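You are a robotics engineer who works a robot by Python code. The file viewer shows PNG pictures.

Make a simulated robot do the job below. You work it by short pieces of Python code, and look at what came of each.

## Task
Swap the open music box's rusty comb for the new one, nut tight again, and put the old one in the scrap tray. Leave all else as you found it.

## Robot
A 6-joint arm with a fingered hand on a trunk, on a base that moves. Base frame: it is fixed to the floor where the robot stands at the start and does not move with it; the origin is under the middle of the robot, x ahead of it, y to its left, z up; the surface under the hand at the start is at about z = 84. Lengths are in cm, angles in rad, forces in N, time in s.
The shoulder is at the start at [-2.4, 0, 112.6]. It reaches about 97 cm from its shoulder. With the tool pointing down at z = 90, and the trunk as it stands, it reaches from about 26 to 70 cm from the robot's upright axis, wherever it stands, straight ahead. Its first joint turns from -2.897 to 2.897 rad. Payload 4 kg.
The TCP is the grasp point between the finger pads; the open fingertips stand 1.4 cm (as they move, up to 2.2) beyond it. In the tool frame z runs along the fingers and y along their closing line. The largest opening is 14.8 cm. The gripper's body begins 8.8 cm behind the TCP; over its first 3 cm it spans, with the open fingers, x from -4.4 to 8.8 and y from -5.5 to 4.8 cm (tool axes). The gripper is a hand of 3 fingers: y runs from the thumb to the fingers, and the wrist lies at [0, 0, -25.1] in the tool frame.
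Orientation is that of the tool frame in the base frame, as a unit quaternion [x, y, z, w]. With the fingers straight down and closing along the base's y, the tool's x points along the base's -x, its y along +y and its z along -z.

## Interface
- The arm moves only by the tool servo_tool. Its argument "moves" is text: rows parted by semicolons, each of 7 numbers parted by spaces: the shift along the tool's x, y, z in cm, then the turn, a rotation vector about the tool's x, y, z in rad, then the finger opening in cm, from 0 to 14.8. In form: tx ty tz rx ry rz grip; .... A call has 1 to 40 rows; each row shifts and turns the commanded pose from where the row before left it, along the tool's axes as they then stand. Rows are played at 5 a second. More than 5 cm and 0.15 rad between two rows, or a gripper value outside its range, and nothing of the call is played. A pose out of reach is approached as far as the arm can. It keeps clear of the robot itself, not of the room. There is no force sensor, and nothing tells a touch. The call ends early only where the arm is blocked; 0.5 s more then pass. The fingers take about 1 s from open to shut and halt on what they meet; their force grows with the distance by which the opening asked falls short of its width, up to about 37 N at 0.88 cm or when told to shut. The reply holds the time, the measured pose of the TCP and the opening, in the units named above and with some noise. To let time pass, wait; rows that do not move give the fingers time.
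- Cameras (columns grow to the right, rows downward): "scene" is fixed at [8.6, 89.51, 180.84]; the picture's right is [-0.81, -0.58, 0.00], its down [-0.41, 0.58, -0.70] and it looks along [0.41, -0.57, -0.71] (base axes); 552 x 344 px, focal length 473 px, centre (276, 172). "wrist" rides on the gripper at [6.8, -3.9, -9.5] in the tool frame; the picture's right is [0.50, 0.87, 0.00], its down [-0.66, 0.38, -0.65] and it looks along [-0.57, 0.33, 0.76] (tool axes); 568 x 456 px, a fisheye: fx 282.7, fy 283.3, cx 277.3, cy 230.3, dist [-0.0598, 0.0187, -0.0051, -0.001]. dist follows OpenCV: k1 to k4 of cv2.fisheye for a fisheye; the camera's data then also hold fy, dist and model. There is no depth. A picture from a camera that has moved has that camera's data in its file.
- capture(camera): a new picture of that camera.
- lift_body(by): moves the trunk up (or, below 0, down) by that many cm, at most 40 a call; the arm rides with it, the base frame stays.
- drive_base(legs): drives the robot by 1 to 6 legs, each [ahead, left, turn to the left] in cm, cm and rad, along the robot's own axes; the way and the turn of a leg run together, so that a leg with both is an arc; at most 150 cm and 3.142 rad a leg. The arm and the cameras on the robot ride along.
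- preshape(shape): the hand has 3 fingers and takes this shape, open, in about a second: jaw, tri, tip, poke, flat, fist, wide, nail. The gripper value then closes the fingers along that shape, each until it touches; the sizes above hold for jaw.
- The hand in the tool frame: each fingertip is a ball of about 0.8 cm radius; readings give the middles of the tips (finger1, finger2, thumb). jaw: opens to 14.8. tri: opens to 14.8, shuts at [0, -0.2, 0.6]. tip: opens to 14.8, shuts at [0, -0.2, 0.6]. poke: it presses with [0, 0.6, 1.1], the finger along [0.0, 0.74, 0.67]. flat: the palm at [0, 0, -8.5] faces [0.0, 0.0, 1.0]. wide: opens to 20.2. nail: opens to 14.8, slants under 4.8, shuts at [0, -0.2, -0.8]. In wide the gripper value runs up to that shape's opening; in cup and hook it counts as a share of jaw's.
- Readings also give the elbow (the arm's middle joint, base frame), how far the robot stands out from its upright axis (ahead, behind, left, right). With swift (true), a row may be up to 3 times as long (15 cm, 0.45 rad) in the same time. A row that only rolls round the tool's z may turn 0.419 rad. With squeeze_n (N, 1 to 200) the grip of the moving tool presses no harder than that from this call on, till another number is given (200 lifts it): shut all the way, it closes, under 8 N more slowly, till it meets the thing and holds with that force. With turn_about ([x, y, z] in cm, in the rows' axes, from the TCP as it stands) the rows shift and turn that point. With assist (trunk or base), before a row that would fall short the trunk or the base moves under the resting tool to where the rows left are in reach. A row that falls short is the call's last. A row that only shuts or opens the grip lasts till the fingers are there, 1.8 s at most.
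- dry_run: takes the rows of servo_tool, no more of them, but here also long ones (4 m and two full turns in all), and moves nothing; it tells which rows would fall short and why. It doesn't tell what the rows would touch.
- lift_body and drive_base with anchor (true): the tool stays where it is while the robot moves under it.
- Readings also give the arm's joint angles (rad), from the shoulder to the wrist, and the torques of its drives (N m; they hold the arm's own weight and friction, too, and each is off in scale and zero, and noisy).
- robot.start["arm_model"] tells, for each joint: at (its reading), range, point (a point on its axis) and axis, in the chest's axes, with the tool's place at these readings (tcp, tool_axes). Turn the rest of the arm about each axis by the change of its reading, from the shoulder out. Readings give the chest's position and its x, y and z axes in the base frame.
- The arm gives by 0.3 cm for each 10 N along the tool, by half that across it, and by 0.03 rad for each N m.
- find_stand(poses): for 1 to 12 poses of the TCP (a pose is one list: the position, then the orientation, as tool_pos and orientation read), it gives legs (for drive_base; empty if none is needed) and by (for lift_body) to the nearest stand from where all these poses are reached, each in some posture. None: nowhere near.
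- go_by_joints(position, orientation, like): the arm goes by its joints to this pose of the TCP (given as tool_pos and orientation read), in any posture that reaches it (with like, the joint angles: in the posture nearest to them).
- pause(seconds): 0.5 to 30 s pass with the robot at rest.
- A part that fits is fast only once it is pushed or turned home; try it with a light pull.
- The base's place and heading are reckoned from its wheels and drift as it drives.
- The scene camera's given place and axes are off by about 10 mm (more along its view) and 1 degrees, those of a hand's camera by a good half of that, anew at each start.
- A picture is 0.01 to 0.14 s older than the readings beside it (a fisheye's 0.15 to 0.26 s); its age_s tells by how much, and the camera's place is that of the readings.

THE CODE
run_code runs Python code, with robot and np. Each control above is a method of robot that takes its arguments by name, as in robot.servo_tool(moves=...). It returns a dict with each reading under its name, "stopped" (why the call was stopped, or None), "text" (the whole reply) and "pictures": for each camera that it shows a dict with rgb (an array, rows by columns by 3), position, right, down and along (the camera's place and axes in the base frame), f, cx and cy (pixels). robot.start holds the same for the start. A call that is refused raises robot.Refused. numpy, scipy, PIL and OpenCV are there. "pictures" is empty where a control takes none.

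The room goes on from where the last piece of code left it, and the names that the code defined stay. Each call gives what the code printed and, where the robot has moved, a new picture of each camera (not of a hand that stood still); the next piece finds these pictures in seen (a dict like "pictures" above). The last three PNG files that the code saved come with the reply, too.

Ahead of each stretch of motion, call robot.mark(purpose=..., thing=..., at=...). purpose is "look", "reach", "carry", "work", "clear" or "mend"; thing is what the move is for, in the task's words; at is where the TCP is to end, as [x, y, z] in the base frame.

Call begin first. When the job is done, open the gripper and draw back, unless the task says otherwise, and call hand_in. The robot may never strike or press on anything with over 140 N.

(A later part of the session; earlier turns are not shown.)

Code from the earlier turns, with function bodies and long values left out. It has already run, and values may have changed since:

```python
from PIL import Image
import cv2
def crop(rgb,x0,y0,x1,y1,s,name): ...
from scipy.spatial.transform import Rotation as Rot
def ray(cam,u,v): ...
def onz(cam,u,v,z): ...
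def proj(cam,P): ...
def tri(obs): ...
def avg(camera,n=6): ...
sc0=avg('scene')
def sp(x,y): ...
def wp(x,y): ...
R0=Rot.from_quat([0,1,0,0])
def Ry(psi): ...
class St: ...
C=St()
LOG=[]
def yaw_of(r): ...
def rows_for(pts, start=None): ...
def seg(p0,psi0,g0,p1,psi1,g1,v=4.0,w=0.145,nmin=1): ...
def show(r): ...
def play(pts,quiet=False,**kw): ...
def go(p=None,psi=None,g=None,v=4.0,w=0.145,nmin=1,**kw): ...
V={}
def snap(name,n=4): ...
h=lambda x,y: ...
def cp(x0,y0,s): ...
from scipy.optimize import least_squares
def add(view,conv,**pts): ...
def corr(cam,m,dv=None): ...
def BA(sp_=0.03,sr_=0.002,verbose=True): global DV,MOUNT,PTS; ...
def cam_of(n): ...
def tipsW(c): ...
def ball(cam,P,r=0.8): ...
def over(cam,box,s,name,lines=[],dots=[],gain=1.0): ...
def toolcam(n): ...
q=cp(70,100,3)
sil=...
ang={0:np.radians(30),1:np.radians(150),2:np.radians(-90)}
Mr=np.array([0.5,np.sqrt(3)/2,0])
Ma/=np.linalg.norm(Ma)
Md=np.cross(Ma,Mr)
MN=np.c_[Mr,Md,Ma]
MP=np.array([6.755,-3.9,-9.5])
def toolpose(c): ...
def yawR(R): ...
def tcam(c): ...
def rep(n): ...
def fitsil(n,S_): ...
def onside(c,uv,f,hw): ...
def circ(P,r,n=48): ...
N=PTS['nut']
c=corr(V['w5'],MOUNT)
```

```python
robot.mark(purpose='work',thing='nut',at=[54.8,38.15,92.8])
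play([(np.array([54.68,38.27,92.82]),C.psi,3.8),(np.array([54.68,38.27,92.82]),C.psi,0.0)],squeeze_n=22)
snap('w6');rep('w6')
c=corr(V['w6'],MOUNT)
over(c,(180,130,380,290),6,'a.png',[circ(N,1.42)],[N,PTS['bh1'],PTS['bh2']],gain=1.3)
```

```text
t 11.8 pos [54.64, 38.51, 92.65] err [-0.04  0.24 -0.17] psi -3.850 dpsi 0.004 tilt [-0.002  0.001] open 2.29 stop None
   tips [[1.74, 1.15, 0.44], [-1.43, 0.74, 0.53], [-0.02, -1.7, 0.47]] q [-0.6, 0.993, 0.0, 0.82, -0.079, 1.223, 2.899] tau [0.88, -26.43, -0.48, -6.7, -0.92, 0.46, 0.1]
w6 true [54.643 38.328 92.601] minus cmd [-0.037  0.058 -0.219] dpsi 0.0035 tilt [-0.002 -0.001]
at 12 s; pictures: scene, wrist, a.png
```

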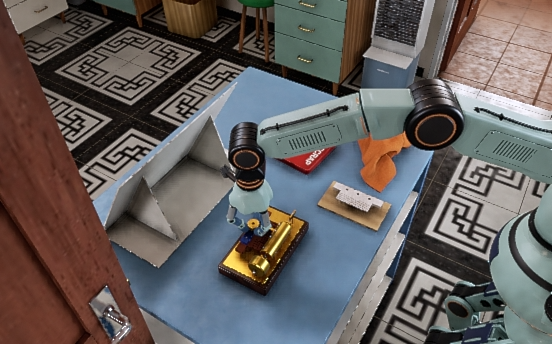

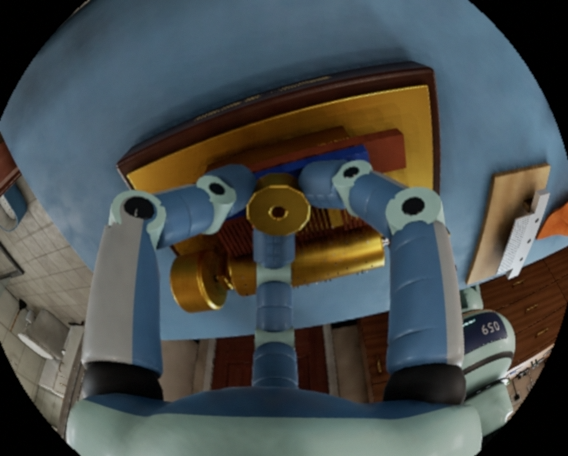

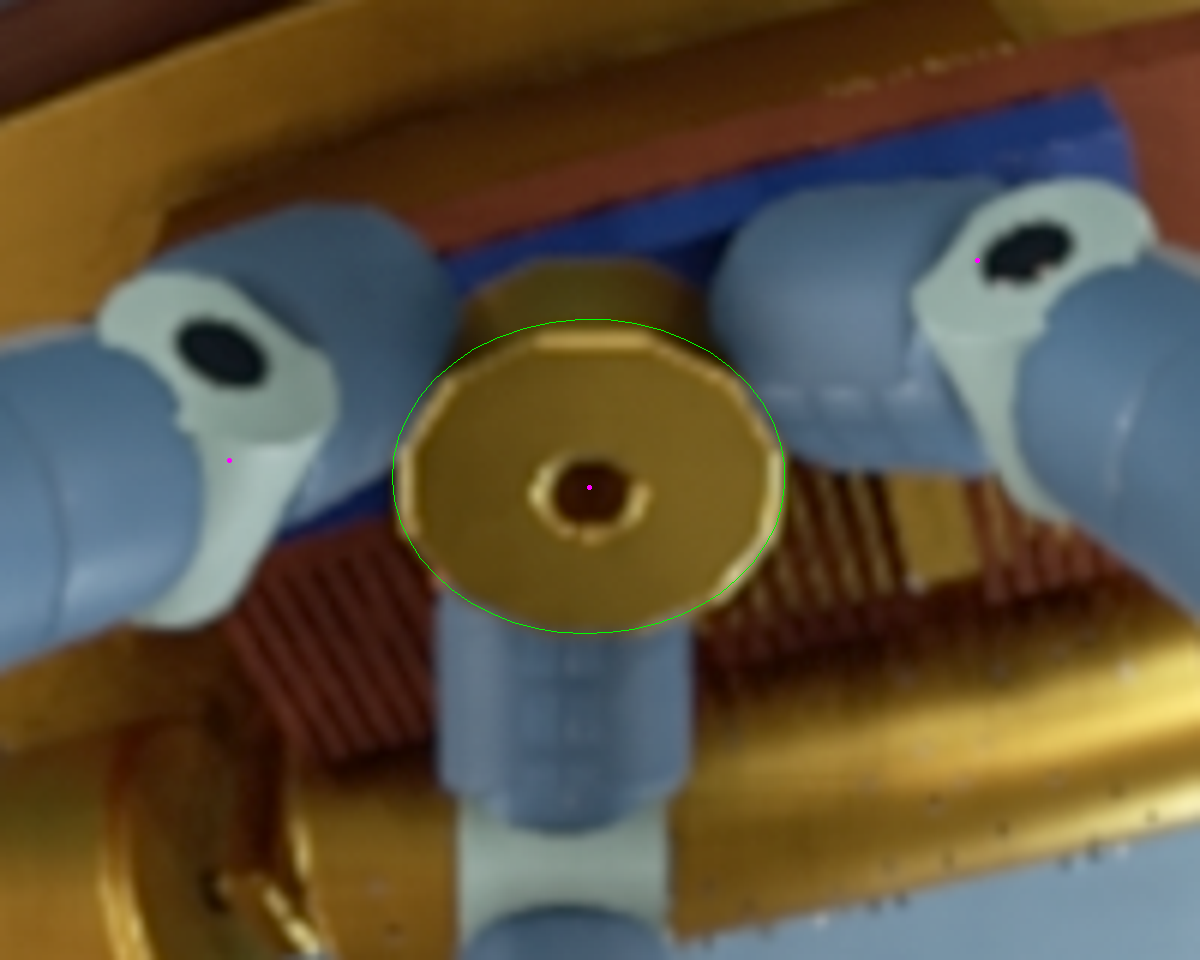

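```python
q6=cp(180,130,6)
def fit1(n,ps,f,R=None,z=None):
    c=tcam(V[n])
    def res(x):
        P=np.array([x[0]*np.cos(ang[f]),x[0]*np.sin(ang[f]),x[1]])
        return [np.linalg.norm(np.cross(P-a,d))-(x[2] if R is None else R) for a,d in [ray(c,*p) for p in ps]]+[1e-3*(x[2]-.9)]
    s=least_squares(res,[V[n]['cmd'][2]/2+1.5,0.6,0.9]);print(n,f,s.x,np.round(s.fun[:-1],2))
for n,f,ps in [('w5',2,[(298,265),(283,205),(245,160),(175,130),(280,345)]),('w5',0,[(822,265),(835,195),(875,142),(935,120),(850,350)]),
 ('w6',2,[(455,300),(440,255),(400,218),(340,203),(445,370)]),('w6',0,[(710,295),(725,235),(770,197),(830,182),(735,360)])]:
    for R in [None,0.95]: fit1(n,[q6(*p) for p in ps],f,R)
for n in ['w4','w1']:
    for f in [0,2]:
        for R in [None,0.95]: fit1(n,[q(*p) for p in sil[n][f]],f,R)
c=tcam(V['w6'])
print([onside(c,q6(*uv),f,1.0) for uv,f in [((1027,253),0),((222,353),2)]],[onside(c,q6(*uv),f,1.0) for uv,f in [((1143,203),0),((42,287),2)]])
# third finger's width and tip
for n,ps in [('w5',[(453,770),(693,770),(570,648)])]:
    for p in ps:
        o,d=ray(tcam(V[n]),*q6(*p));e=np.array([np.cos(ang[1]),np.sin(ang[1]),0])
        for z in [0.6,1.0,1.5]:
            P=o+d*(z-o[2])/d[2];print(p,z,P@e,P@[-e[1],e[0],0])
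```

```text
w5 2 [3.435 0.849 1.06 ] [-0.  0. -0.  0.  0.]
w5 2 [3.335 1.063 0.9  ] [-0.01 -0.02 -0.01  0.05  0.05]
w5 0 [3.326 1.115 1.072] [-0.01 -0.    0.02 -0.01  0.01]
w5 0 [3.197 1.344 0.9  ] [-0.03 -0.03  0.02  0.05  0.07]
w6 2 [1.982 1.385 0.876] [-0.01  0.01 -0.   -0.    0.  ]
w6 2 [2.057 1.221 0.9  ] [ 0.    0.02  0.01 -0.03 -0.03]
w6 0 [2.2   1.575 0.842] [ 0.01  0.01 -0.02  0.01 -0.  ]
w6 0 [2.32  1.334 0.9  ] [ 0.02  0.04 -0.01 -0.04 -0.05]
w4 0 [4.169 1.279 1.012] [-0.03  0.01  0.02 -0.01  0.02]
w4 0 [4.117 1.413 0.9  ] [-0.03 -0.01  0.02  0.02  0.05]
w4 2 [4.41  1.047 0.983] [-0.02  0.01  0.02 -0.01  0.01]
w4 2 [4.386 1.116 0.9  ] [-0.03 -0.    0.02  0.    0.02]
w1 0 [8.358 1.149 0.995] [-0.    0.01 -0.01 -0.    0.  ]
w1 0 [8.392 1.271 0.9  ] [ 0.01  0.   -0.02 -0.    0.02]
w1 2 [8.294 0.818 1.008] [-0.    0.01  0.   -0.01  0.01]
w1 2 [8.336 0.97  0.9  ] [ 0.02  0.   -0.01 -0.01  0.03]
[array([ 3.777, -0.7  ]), array([ 2.912, -1.17 ])] [array([ 4.564, -0.715]), array([ 4.056, -1.297])]
(453, 770) 0.6 3.0526990885305283 1.0234927071888735
(453, 770) 1.0 3.47487878981627 1.0675610658685049
(453, 770) 1.5 4.0026034164234465 1.122646514218042
(693, 770) 0.6 3.055426484942484 -1.0473658927996956
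(693, 770) 1.0 3.477714677279321 -1.0856726612547032
(693, 770) 1.5 4.005574917700367 -1.1335561218234609
(570, 648) 0.6 1.6287395624196082 0.005564809908756897
(570, 648) 1.0 1.994276648415917 0.009141780160028784
(570, 648) 1.5 2.451198005911304 0.013612992974119007
at 12 s; pictures: none, as the robot has not moved
```

```python
BIAS=np.array([0.12,-0.10,0.0])   # true - commanded, unloaded
def nut_in_tool(n,uv,zt):
    o,d=ray(tcam(V[n]),*uv);return o+d*(zt-o[2])/d[2]
off=nut_in_tool('w6',q6(592,493),92.60-92.28);print(off)
OFF=np.array([off[0],off[1],0])*1.1
def about(psi,z,off=None):
    off=OFF if off is None else off
    p=np.array([N[0],N[1],z])-Ry(psi).apply(off)-BIAS;return p
def turn(psi1,z1,w=0.145,**kw):
    n=int(np.ceil(abs(psi1-C.psi)/w));z0=C.p[2]
    return play([(about(C.psi+(psi1-C.psi)*t,z0+(z1-z0)*t),C.psi+(psi1-C.psi)*t,C.g) for t in np.arange(1,n+1)/n],**kw)
print(about(C.psi,92.82),C.p)
turn(-3.55,92.9,w=0.08);snap('w7');rep('w7')
BOXP=[PTS[k] for k in ['bh1','bh2','ear1b','ear1f','ear2b','ear2f','pl1b','pl2b','bar1b','bar2b']]
c=corr(V['w7'],MOUNT)
over(c,(100,60,460,320),3,'a.png',[circ(N,1.42)],[N]+BOXP,gain=1.3)
```

```text
[0.204 0.071 0.32 ]
[54.569 38.458 92.82 ] [54.68 38.27 92.82]
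t 13.1 pos [54.48, 38.53, 92.83] err [-0.03  0.12 -0.07] psi -3.550 dpsi -0.004 tilt [0.    0.002] open 2.29 stop None
   tips [[1.85, 0.97, 0.45], [-1.29, 0.65, 0.43], [-0.02, -1.7, 0.47]] q [-0.602, 0.984, 0.0, 0.838, -0.079, 1.211, 2.611] tau [-1.04, -28.77, -0.33, -8.81, -0.41, -0.19, -0.07]
w7 true [54.576 38.514 92.61 ] minus cmd [ 0.062  0.1   -0.29 ] dpsi -0.0044 tilt [-0.001 -0.   ]
at 13 s; pictures: scene, wrist, a.png
```

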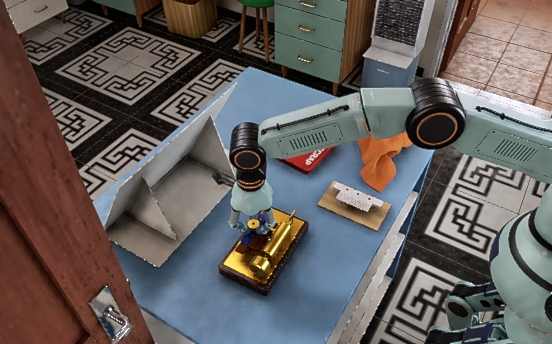

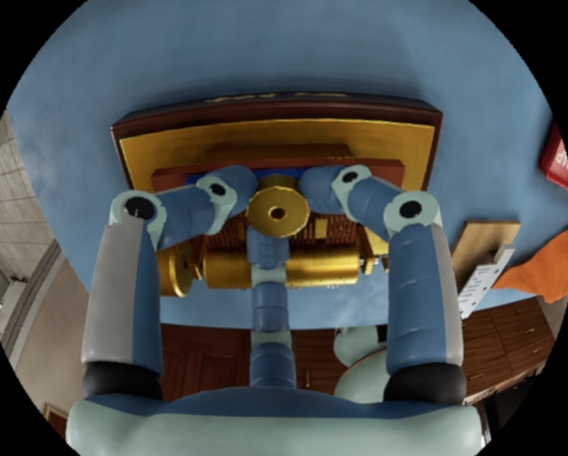

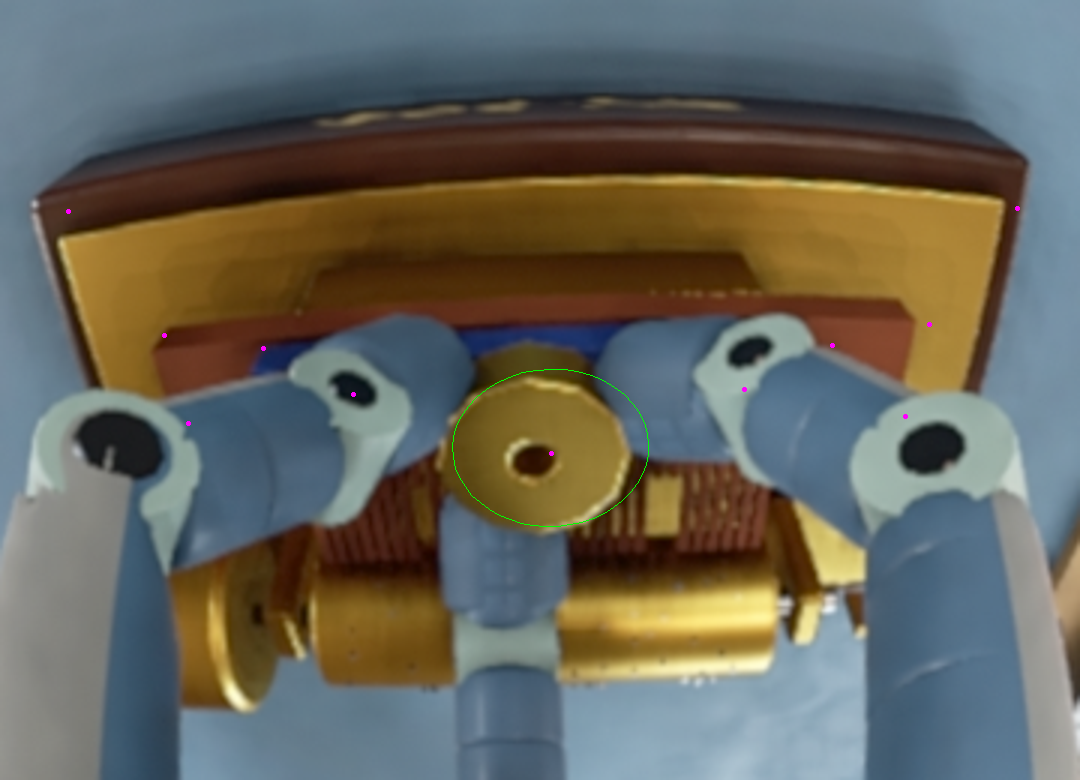

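```python
def rect(cam,ctr,z,half,res=0.02,yaw=0.0):
    hx,hy=(half,half) if np.isscalar(half) else half
    xs=np.arange(-hx,hx,res)+res/2;ys=np.arange(hy,-hy,-res)-res/2
    X,Y=np.meshgrid(xs,ys);c_,s_=np.cos(yaw),np.sin(yaw)
    P=np.c_[(ctr[0]+c_*X-s_*Y).ravel(),(ctr[1]+s_*X+c_*Y).ravel(),np.full(X.size,z)]
    uv=proj(cam,P).astype(np.float32)
    return cv2.remap(cam['rgb'],uv[:,0].reshape(X.shape),uv[:,1].reshape(X.shape),cv2.INTER_CUBIC)
def gam(a,g=1.4): return (255*(a/255.)**(1/g)).astype(np.uint8)
def CAM(n): return corr(V[n],MOUNT)
ims=[gam(rect(CAM(n),N,92.28,2.2,0.011)) for n in ['w5','w6','w7']]
Image.fromarray(np.hstack(ims)).save('a.png')
q7=cp(100,60,3)
def fit2d(cam,pairs):
    A=np.array([PTS[k] for k in pairs]);uv=np.array(list(pairs.values()))
    def res(x): return (proj(cam,Rot.from_euler('z',x[2]).apply(A-N)+N+[x[0],x[1],0])-uv).ravel()
    s=least_squares(res,[0,0,0]);print('dx dy dyaw',s.x,'res',s.fun.round(1));return s.x
fit2d(CAM('w7'),dict(pl1b=q7(1003,200),pl2b=q7(59,239),ear1b=q7(913,318),ear2b=q7(154,347)))
sc1=avg('scene');crop(np.hstack([sc0['rgb'][195:305,210:320],sc1['rgb'][195:305,210:320]]),0,0,220,110,6,'b.png')
```

```text
dx dy dyaw [-0.169  0.295  0.032] res [ 0.3 -0.8 -0.1 -2.1  0.2  0.4 -0.5  2.3]
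at 13 s; pictures: a.png, b.png
```

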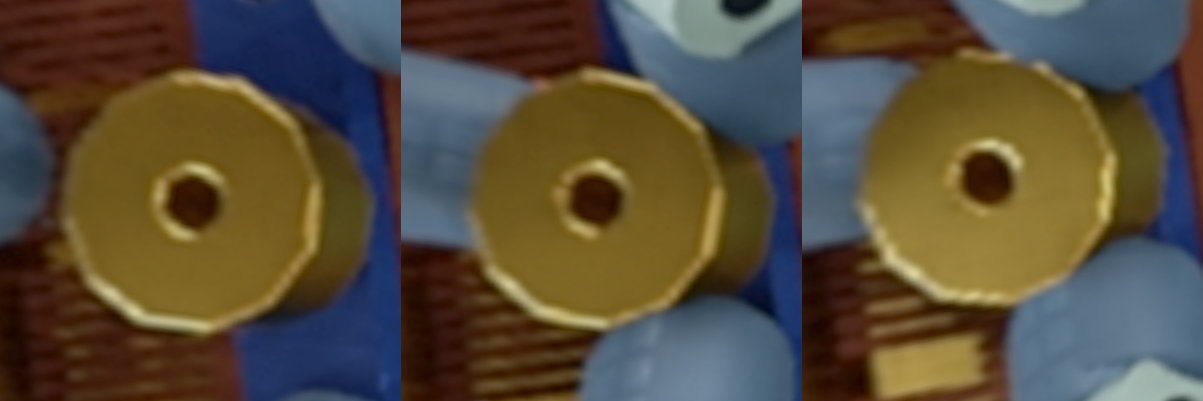

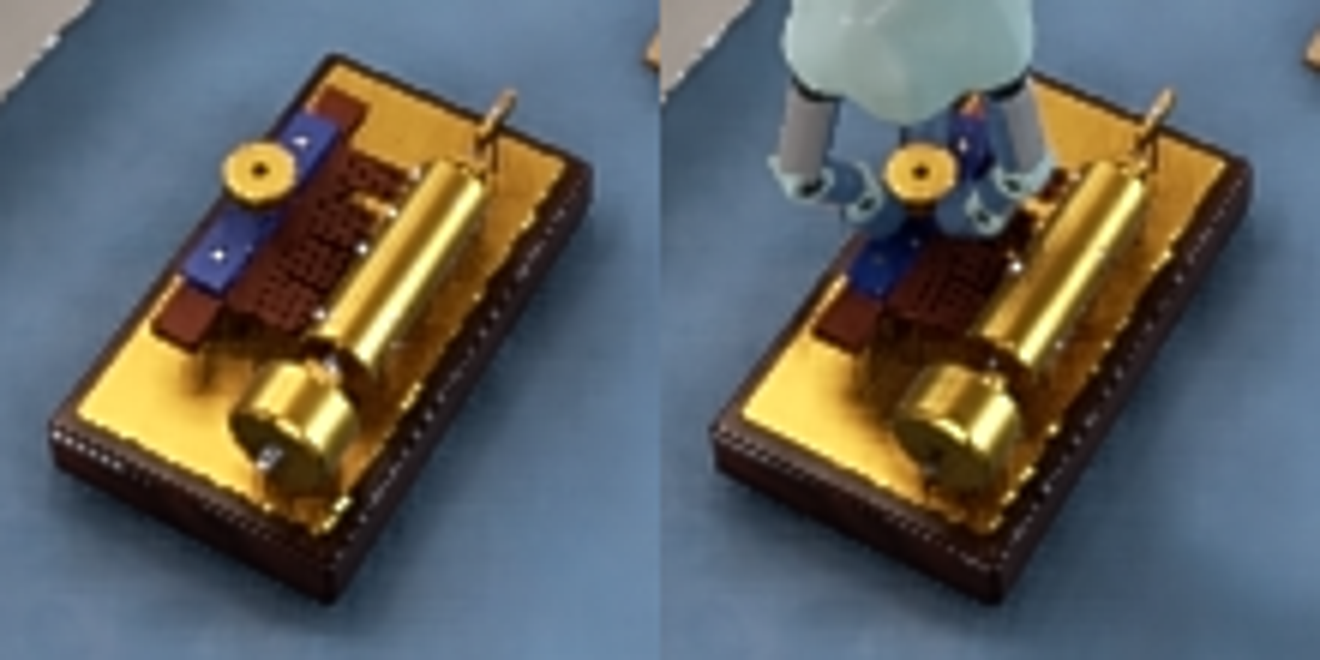

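```python
robot.mark(purpose='mend',thing='nut',at=[54.7,38.4,93.2])
p=np.array([54.52,38.5,92.65])
play([(p,C.psi,0.0),(p,C.psi,4.0)],quiet=True)
go((54.58,38.52,93.25),-3.83,4.0,nmin=2);snap('w8');rep('w8')
c=CAM('w8')
over(c,(100,50,460,310),3,'a.png',[circ(N,1.42)],[N]+BOXP,gain=1.3)
Image.fromarray(gam(rect(c,N,92.28,2.2,0.006))).save('b.png')
```

```text
t 15.5 pos [54.63, 38.57, 93.12] err [ 0.05  0.05 -0.13] psi -3.830 dpsi -0.001 tilt [0. 0.] open 4.14 stop None
   tips [[2.34, 1.37, 0.59], [-2.55, 1.48, 0.58], [0.03, -2.77, 0.49]] q [-0.602, 0.986, 0.0, 0.82, -0.077, 1.225, 2.887] tau [-1.62, -25.64, -0.37, -6.6, -0.23, 0.08, -0.01]
w8 true [54.704 38.562 93.164] minus cmd [ 0.124  0.042 -0.086] dpsi -0.0028 tilt [0.002 0.004]
at 15 s; pictures: scene, wrist, a.png, b.png
```

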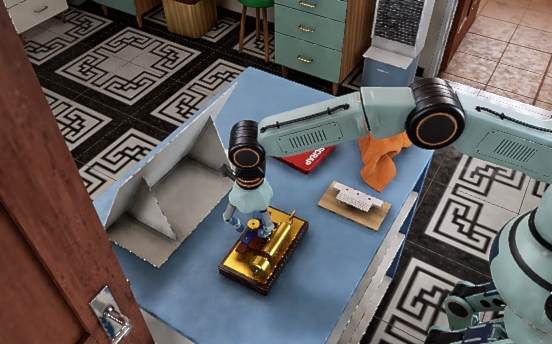

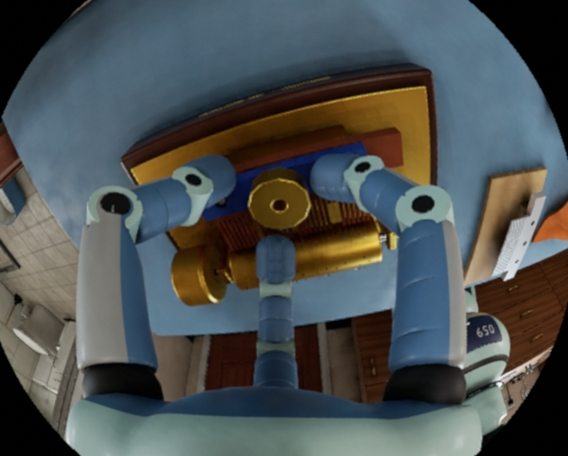

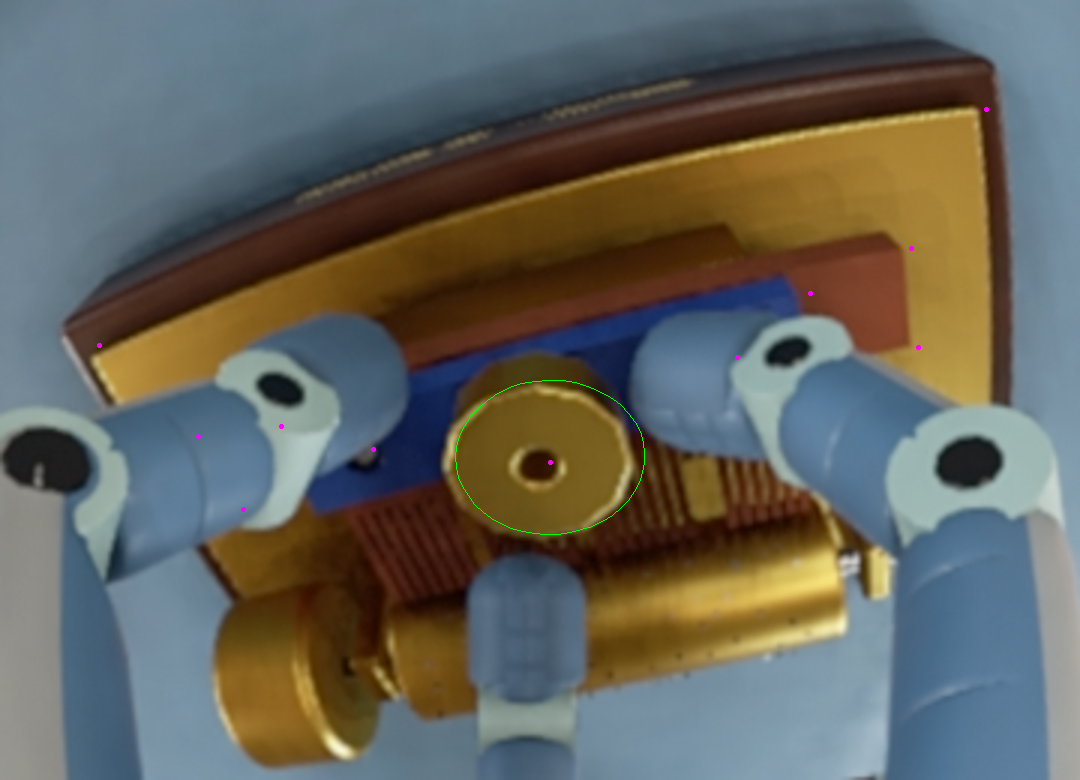

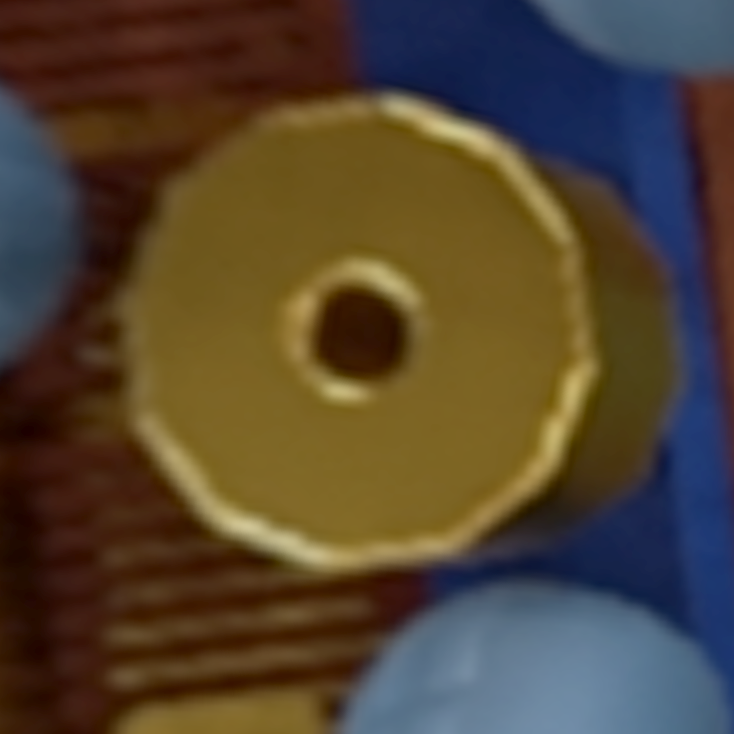

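```python
q8=cp(100,50,3)
fit2d(CAM('w8'),dict(pl1b=q8(977,108),pl2b=q8(92,357),ear1b=q8(903,248),ear1f=q8(910,345)))
N=np.array([54.77,38.36,92.28])
robot.mark(purpose='work',thing='nut',at=[54.77,38.36,93.0])
p=np.array([54.65,38.33,93.0])
play([(p,C.psi,3.6),(p,C.psi,0.0)],squeeze_n=25)
snap('w9');rep('w9')
c=CAM('w9')
over(c,(180,130,380,290),6,'a.png',[circ(N,1.42)],[N],gain=1.3)
```

```text
dx dy dyaw [-0.073  0.181  0.014] res [-0.1 -0.6  1.4 -0.8 -0.7 -0.  -0.1  0.7]
t 17.6 pos [54.79, 38.35, 92.94] err [ 0.14  0.02 -0.06] psi -3.830 dpsi -0.001 tilt [0.001 0.002] open 2.39 stop None
   tips [[1.79, 0.99, 0.51], [-1.53, 0.95, 0.48], [0.03, -1.81, 0.49]] q [-0.6, 0.986, 0.0, 0.829, -0.077, 1.216, 2.883] tau [-1.71, -26.66, -0.19, -6.79, -0.28, 0.82, 0.1]
w9 true [54.801 38.294 92.902] minus cmd [ 0.151 -0.036 -0.098] dpsi -0.0004 tilt [0.    0.004]
at 18 s; pictures: scene, wrist, a.png
```

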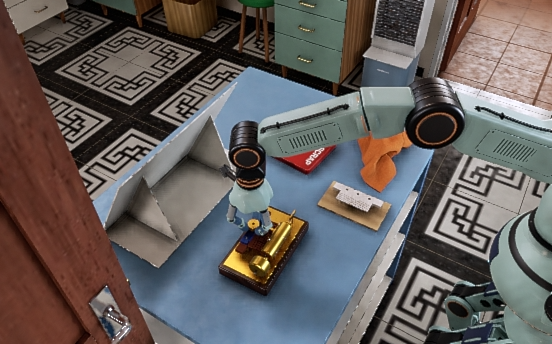

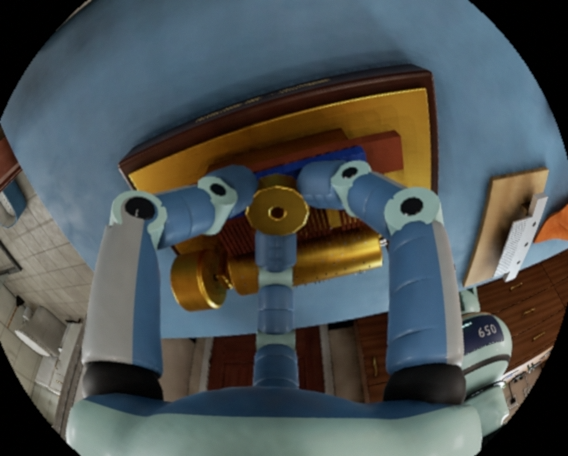

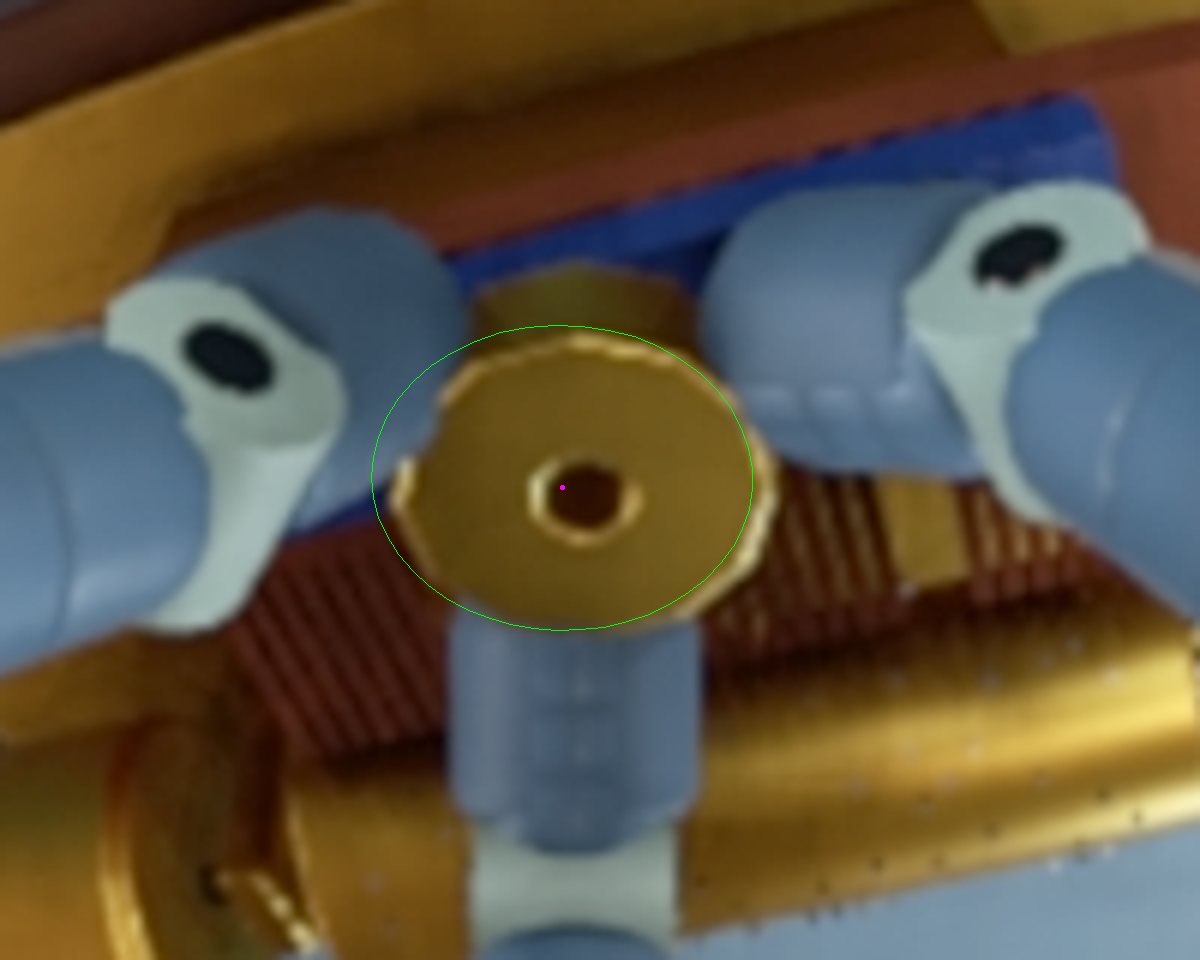

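```python
# box frame: origin on the stud, a along the comb (towards +y), b towards the back (+x side)
B0=(PTS['bh1']+PTS['bh2'])/2;dv=PTS['bh2']-PTS['bh1'];yaw0=np.arctan2(dv[1],dv[0])-np.pi/2
print(B0,yaw0,np.linalg.norm(dv))
def tobox(P): return Rot.from_euler('z',-yaw0).apply(np.array(P)-[B0[0],B0[1],0])
BM={k:tobox(PTS[k]) for k in ['nut','bh1','bh2','bar1f','bar1b','bar2f','bar2b','ear1f','ear1b','ear2f','ear2b','pl1b','pl2b']}
for k in BM: print(k,BM[k])
def frombox(P,pose): return Rot.from_euler('z',pose[2]).apply(np.array(P,float))+[pose[0],pose[1],0]
pose8=np.array([B0[0]-0.073,B0[1]+0.181,yaw0+0.014])
def dense(L,n=12):
    L=np.array(L,float);return np.vstack([np.linspace(L[i],L[i+1],n) for i in range(len(L)-1)])
def rectl(x0,x1,y0,y1,z): return dense([[x0,y0,z],[x1,y0,z],[x1,y1,z],[x0,y1,z],[x0,y0,z]])
def boxlines(pose): return [frombox(L,pose) for L in [rectl(-1,1,-6.75,6.75,89.83),rectl(-.9,.9,-4.6,4.6,90.58),rectl(-8.3,2.5,-10.0,10.0,86.85)]]
over(CAM('w8'),(100,50,460,310),3,'a.png',boxlines(pose8)+[circ(N,1.42)],gain=1.3)
over(CAM('w9'),(100,50,460,310),3,'b.png',boxlines(pose8)+[circ(N,1.42)],gain=1.3)
```

```text
[54.811 38.143 90.581] 0.12809689621400344 6.417285018425941
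nut [-0.001  0.01  92.282]
bh1 [ 0.    -3.209 90.582]
bh2 [ 0.     3.209 90.581]
bar1f [-0.89  -4.597 90.649]
bar1b [ 0.897 -4.601 90.607]
bar2f [-0.893  4.598 90.584]
bar2b [ 0.941  4.608 90.53 ]
ear1f [-1.015 -6.736 89.831]
ear1b [ 0.999 -6.741 89.856]
ear2f [-0.954  6.719 89.817]
ear2b [ 0.952  6.713 89.824]
pl1b [  2.472 -10.001  86.894]
pl2b [ 2.578 10.07  86.613]
at 18 s; pictures: a.png, b.png
```

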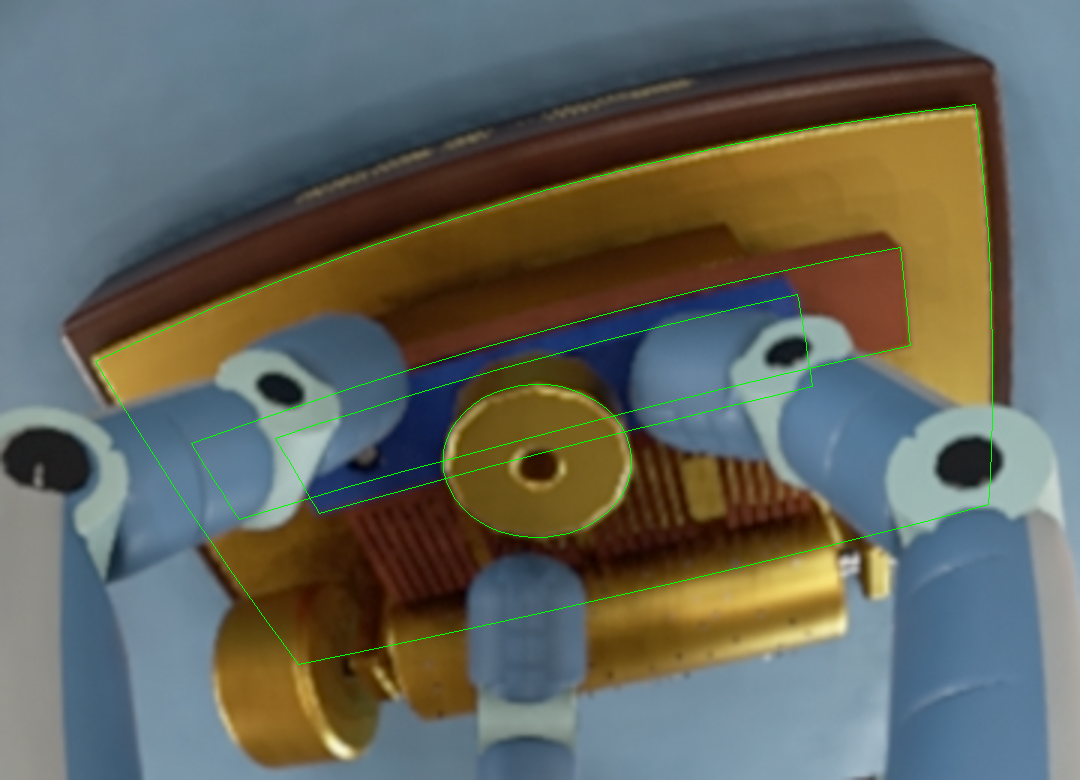

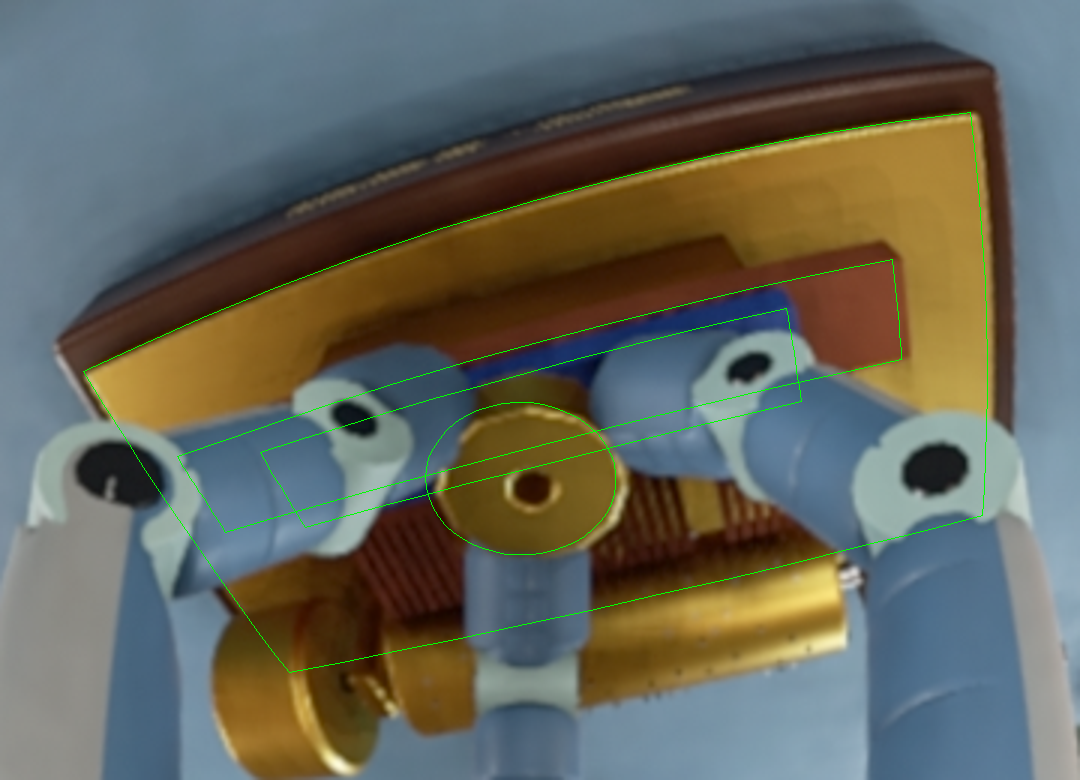

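```python
o9=nut_in_tool('w9',q6(585,495),92.90-92.29);print(o9)
OFF=np.array([o9[0],o9[1],0]);pt,Rt=toolpose(V['w9']);N=pt+Rt.apply(o9);print(N)
BIAS=np.array([0.13,-0.05,0])
print(about(C.psi,92.85),C.p)
turn(-2.8,92.8,w=0.11);snap('w10');rep('w10')
pose9=np.array([N[0],N[1],pose8[2]-0.004])
over(CAM('w10'),(60,20,500,380),3,'a.png',boxlines(pose9)+[circ(N,1.42)],gain=1.3)
```

```text
[-0.028  0.148  0.61 ]
[54.686 38.201 92.292]
[54.671 38.347 92.85 ] [54.65 38.33 93.  ]
t 19.9 pos [54.7, 38.28, 92.95] err [ 0.17 -0.12  0.15] psi -2.800 dpsi -0.002 tilt [0.002 0.002] open 2.39 stop None
   tips [[1.74, 1.05, 0.45], [-1.62, 0.87, 0.52], [0.05, -1.6, 0.49]] q [-0.6, 0.983, 0.0, 0.834, -0.077, 1.211, 1.855] tau [-2.95, -23.63, -0.06, -6.11, 0.42, 0.55, 0.03]
w10 true [54.596 38.316 92.934] minus cmd [ 0.063 -0.083  0.134] dpsi -0.0026 tilt [0.001 0.005]
at 20 s; pictures: scene, wrist, a.png
```

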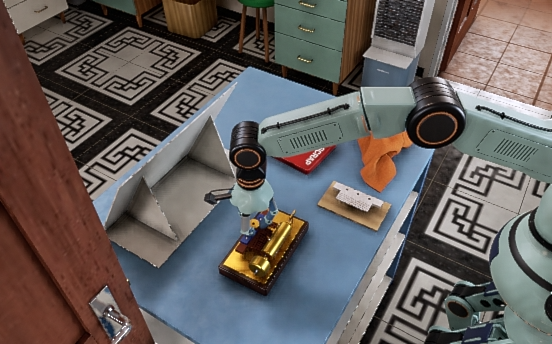

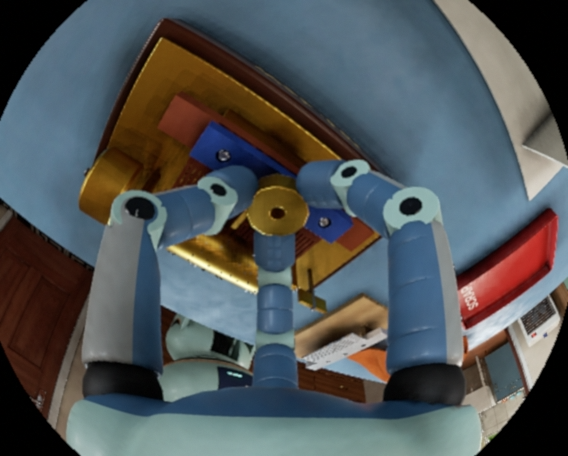

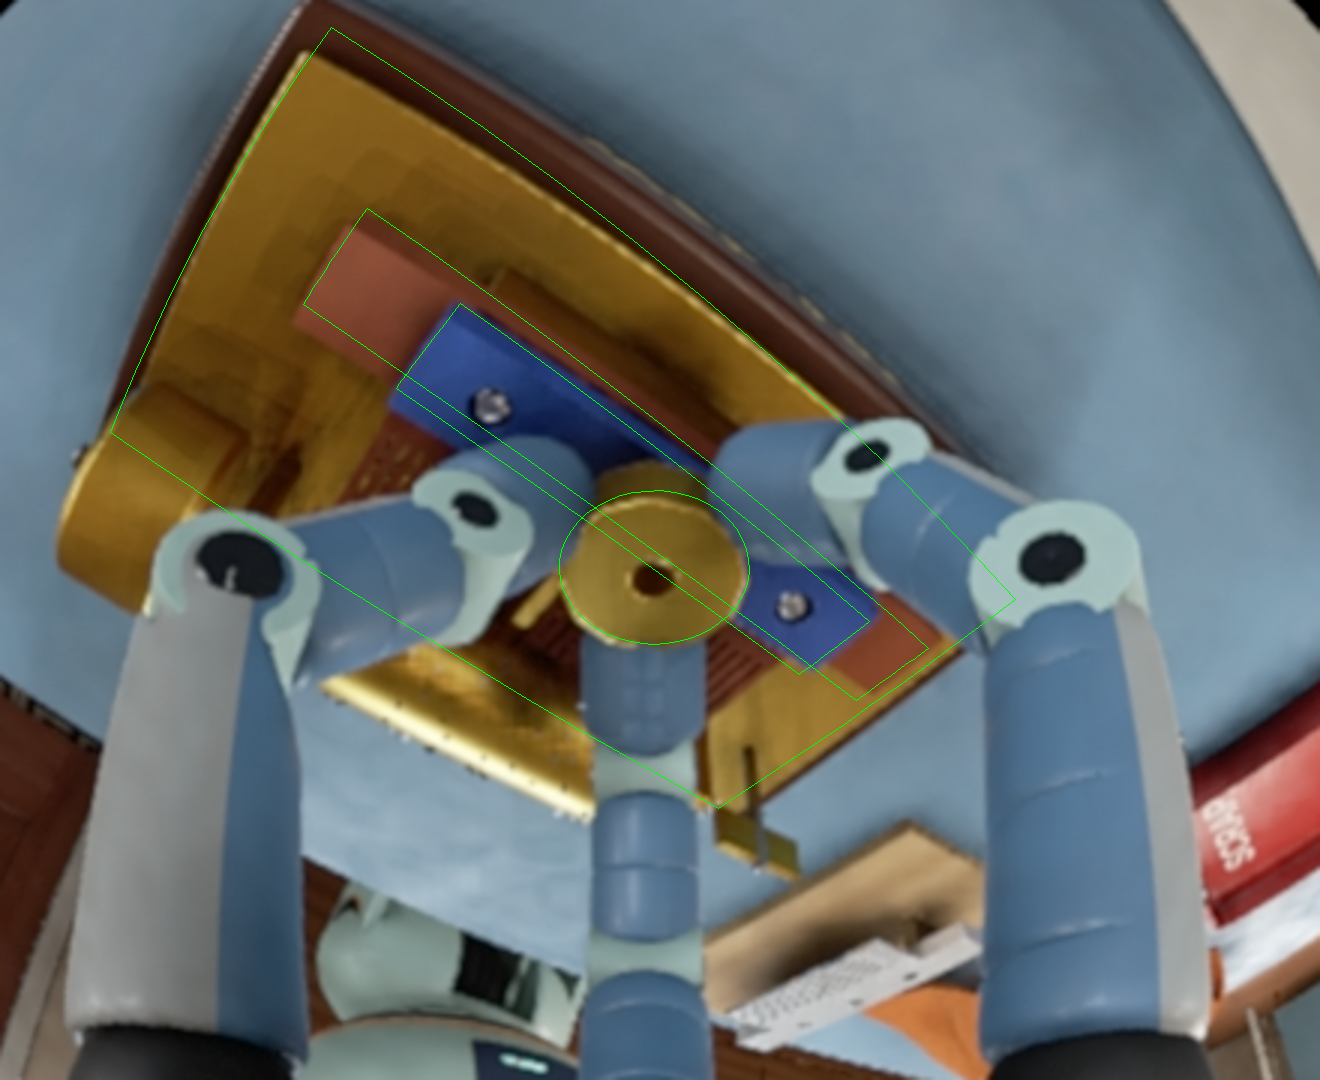

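```python
BM.update(pl1b=np.array([2.48,-10.03,86.85]),pl2b=np.array([2.48,10.03,86.85]),ear1b=np.array([1,-6.75,89.83]),ear2b=np.array([1,6.75,89.83]),ear1f=np.array([-1,-6.75,89.83]),ear2f=np.array([-1,6.75,89.83]),bh1=np.array([0,-3.2,90.58]),bh2=np.array([0,3.2,90.58]))
def fitbox(cam,pairs,pose0=None,M=None):
    M=BM if M is None else M
    A=np.array([M[k] for k in pairs]);uv=np.array(list(pairs.values()))
    s=least_squares(lambda x:(proj(cam,frombox(A,x))-uv).ravel(),pose8 if pose0 is None else pose0);print('pose',s.x,'res',s.fun.round(1));return s.x
q10=cp(60,20,3)
pose10=fitbox(CAM('w10'),dict(pl2b=q10(303,52),ear2f=q10(293,320),bh2=q10(491,405),bh1=q10(792,606)))
def zon(cam,uv,xy):
    o,d=ray(cam,*uv);t=((np.array(xy)-o[:2])@d[:2])/(d[:2]@d[:2]);return o+d*t
print(zon(CAM('w10'),q10(651,577),pose10[:2]))
ims=[gam(rect(CAM(n),p_[:2],92.3,2.2,0.008)) for n,p_ in [('w9',N),('w10',pose10)]]
Image.fromarray(np.hstack(ims)).save('a.png')
over(CAM('w10'),(200,140,360,270),7,'b.png',boxlines(pose10),gain=1.4)
```

```text
pose [54.673 38.238  0.197] res [ 0.6 -0.8  0.1  1.4 -0.3 -0.  -0.3 -0.9]
[54.661 38.248 92.431]
at 20 s; pictures: a.png, b.png
```

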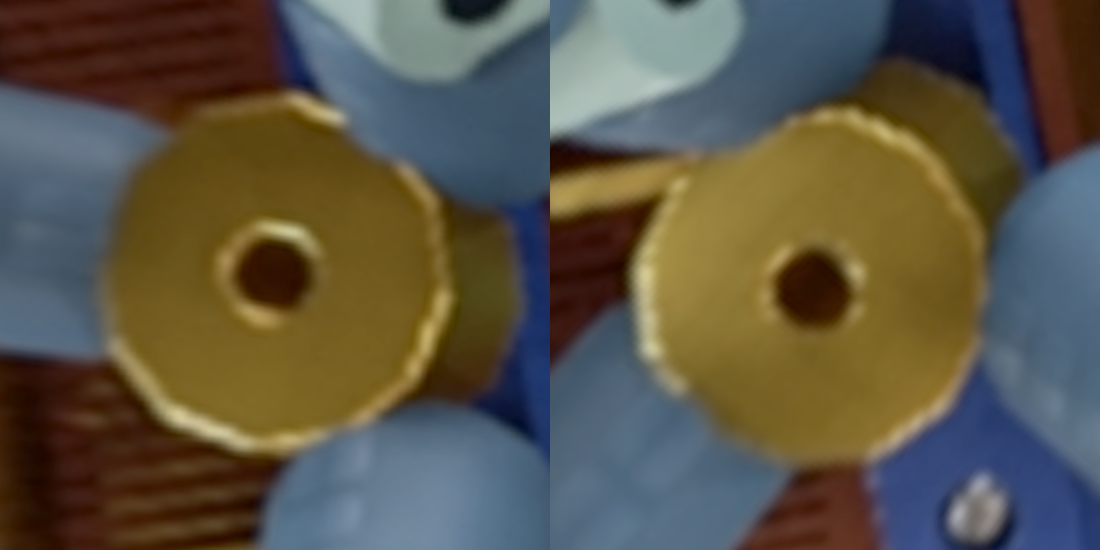

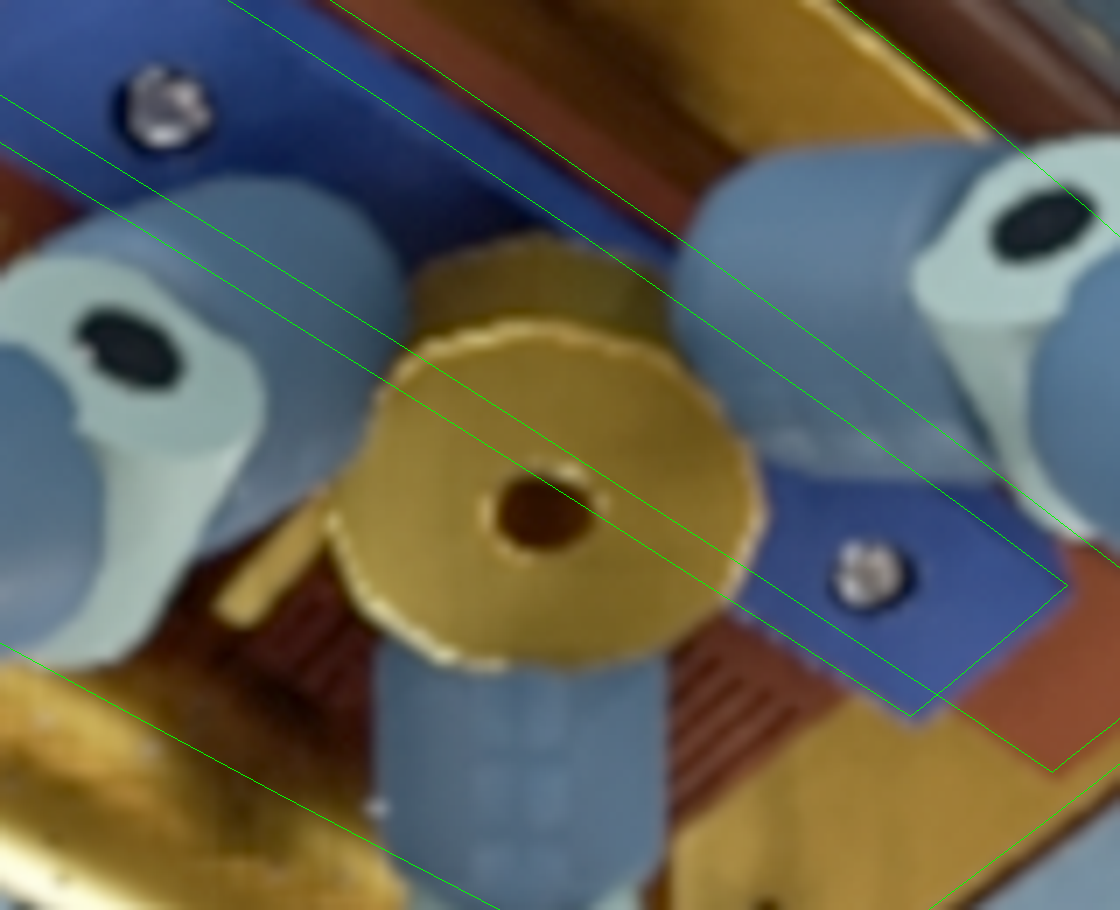

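```python
N=np.array([54.67,38.23,92.35])
turn(-0.9,92.85);snap('w11');rep('w11')
over(CAM('w11'),(60,20,500,380),3,'a.png',boxlines(pose10)+[circ(N,1.42)],gain=1.3)
```

```text
t 23.2 pos [54.55, 38.17, 92.86] err [ 0.14 -0.04  0.01] psi -0.900 dpsi 0.005 tilt [ 0.004 -0.002] open 2.4 stop None
   tips [[1.45, 1.08, 0.4], [-1.76, 0.81, 0.51], [0.05, -1.6, 0.49]] q [-0.602, 0.972, 0.0, 0.857, -0.084, 1.201, -0.047] tau [-3.51, -24.49, -0.27, -5.17, 0.64, 0.89, -0.04]
w11 true [54.582 38.142 92.863] minus cmd [ 0.175 -0.068  0.013] dpsi 0.0041 tilt [0.005 0.001]
at 23 s; pictures: scene, wrist, a.png
```

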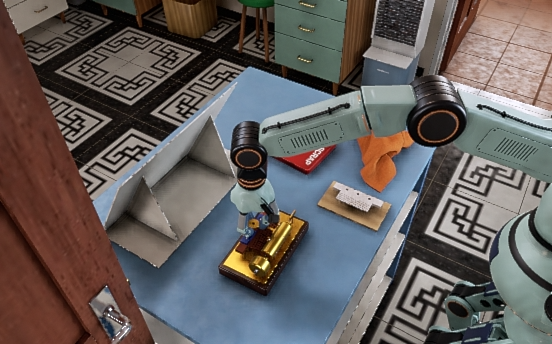

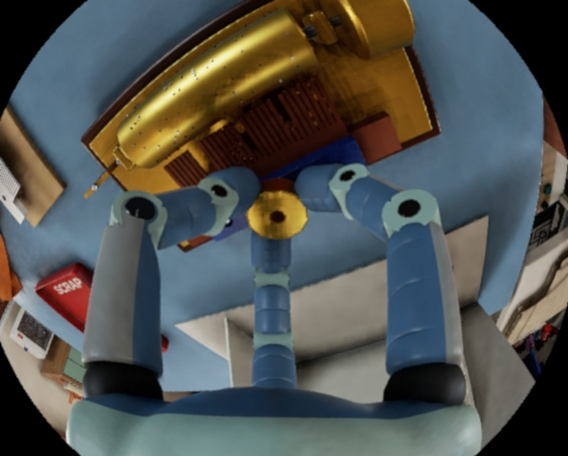

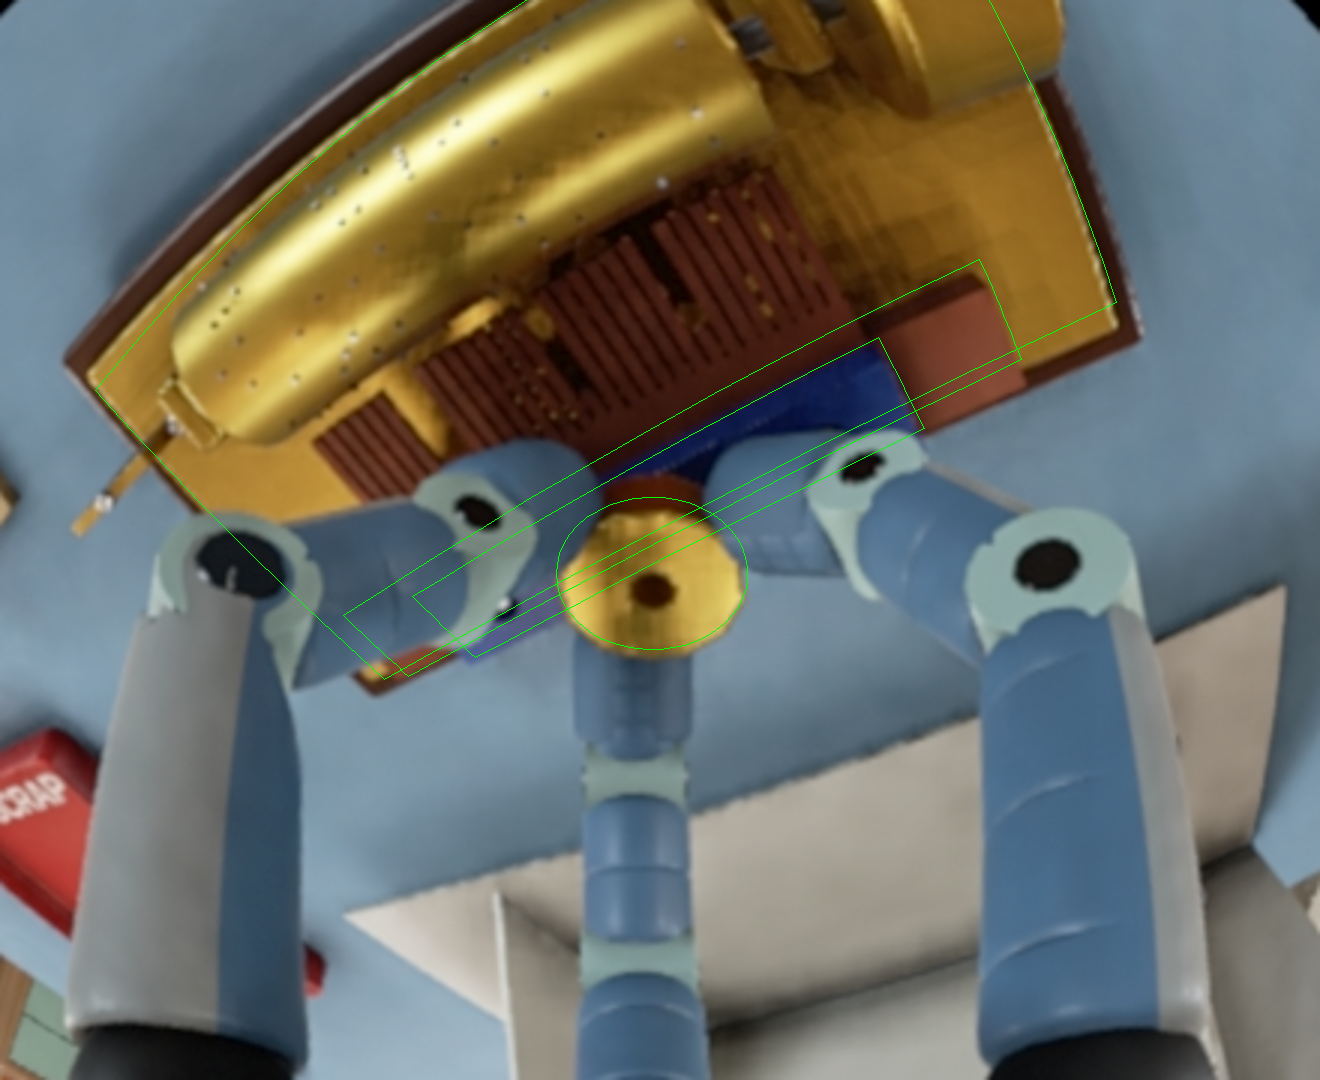

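```python
pose11=fitbox(CAM('w11'),dict(pl2b=q10(1117,327),ear2b=q10(1026,385),ear2f=q10(987,290),pl1b=q10(374,682)))
print(zon(CAM('w11'),q10(653,591),pose11[:2]))
BM['pl1f']=tobox(N)*0; 
P=onz(CAM('w11'),*q10(88,374),86.85);print(Rot.from_euler('z',-pose11[2]).apply(P-[pose11[0],pose11[1],0]))
over(CAM('w11'),(200,140,360,270),7,'b.png',boxlines(pose11),gain=1.4)
for n,uv in [('w9',q6(585,495)),('w10',q10(651,577)),('w11',q10(653,591))]: print(n,uv,nut_in_tool(n,uv,0.6))
```

```text
pose [54.957 38.182  0.162] res [ 0.3  0.4 -0.8  0.6  0.1 -0.8  0.7 -0.6]
[54.941 38.138 92.286]
[ -8.661 -10.012  86.85 ]
w9 (277.0833333333333, 212.08333333333331) [-0.021  0.144  0.6  ]
w10 (276.66666666666663, 212.0) [-0.026  0.125  0.6  ]
w11 (277.33333333333337, 216.66666666666666) [-0.241  0.284  0.6  ]
at 23 s; pictures: b.png
```

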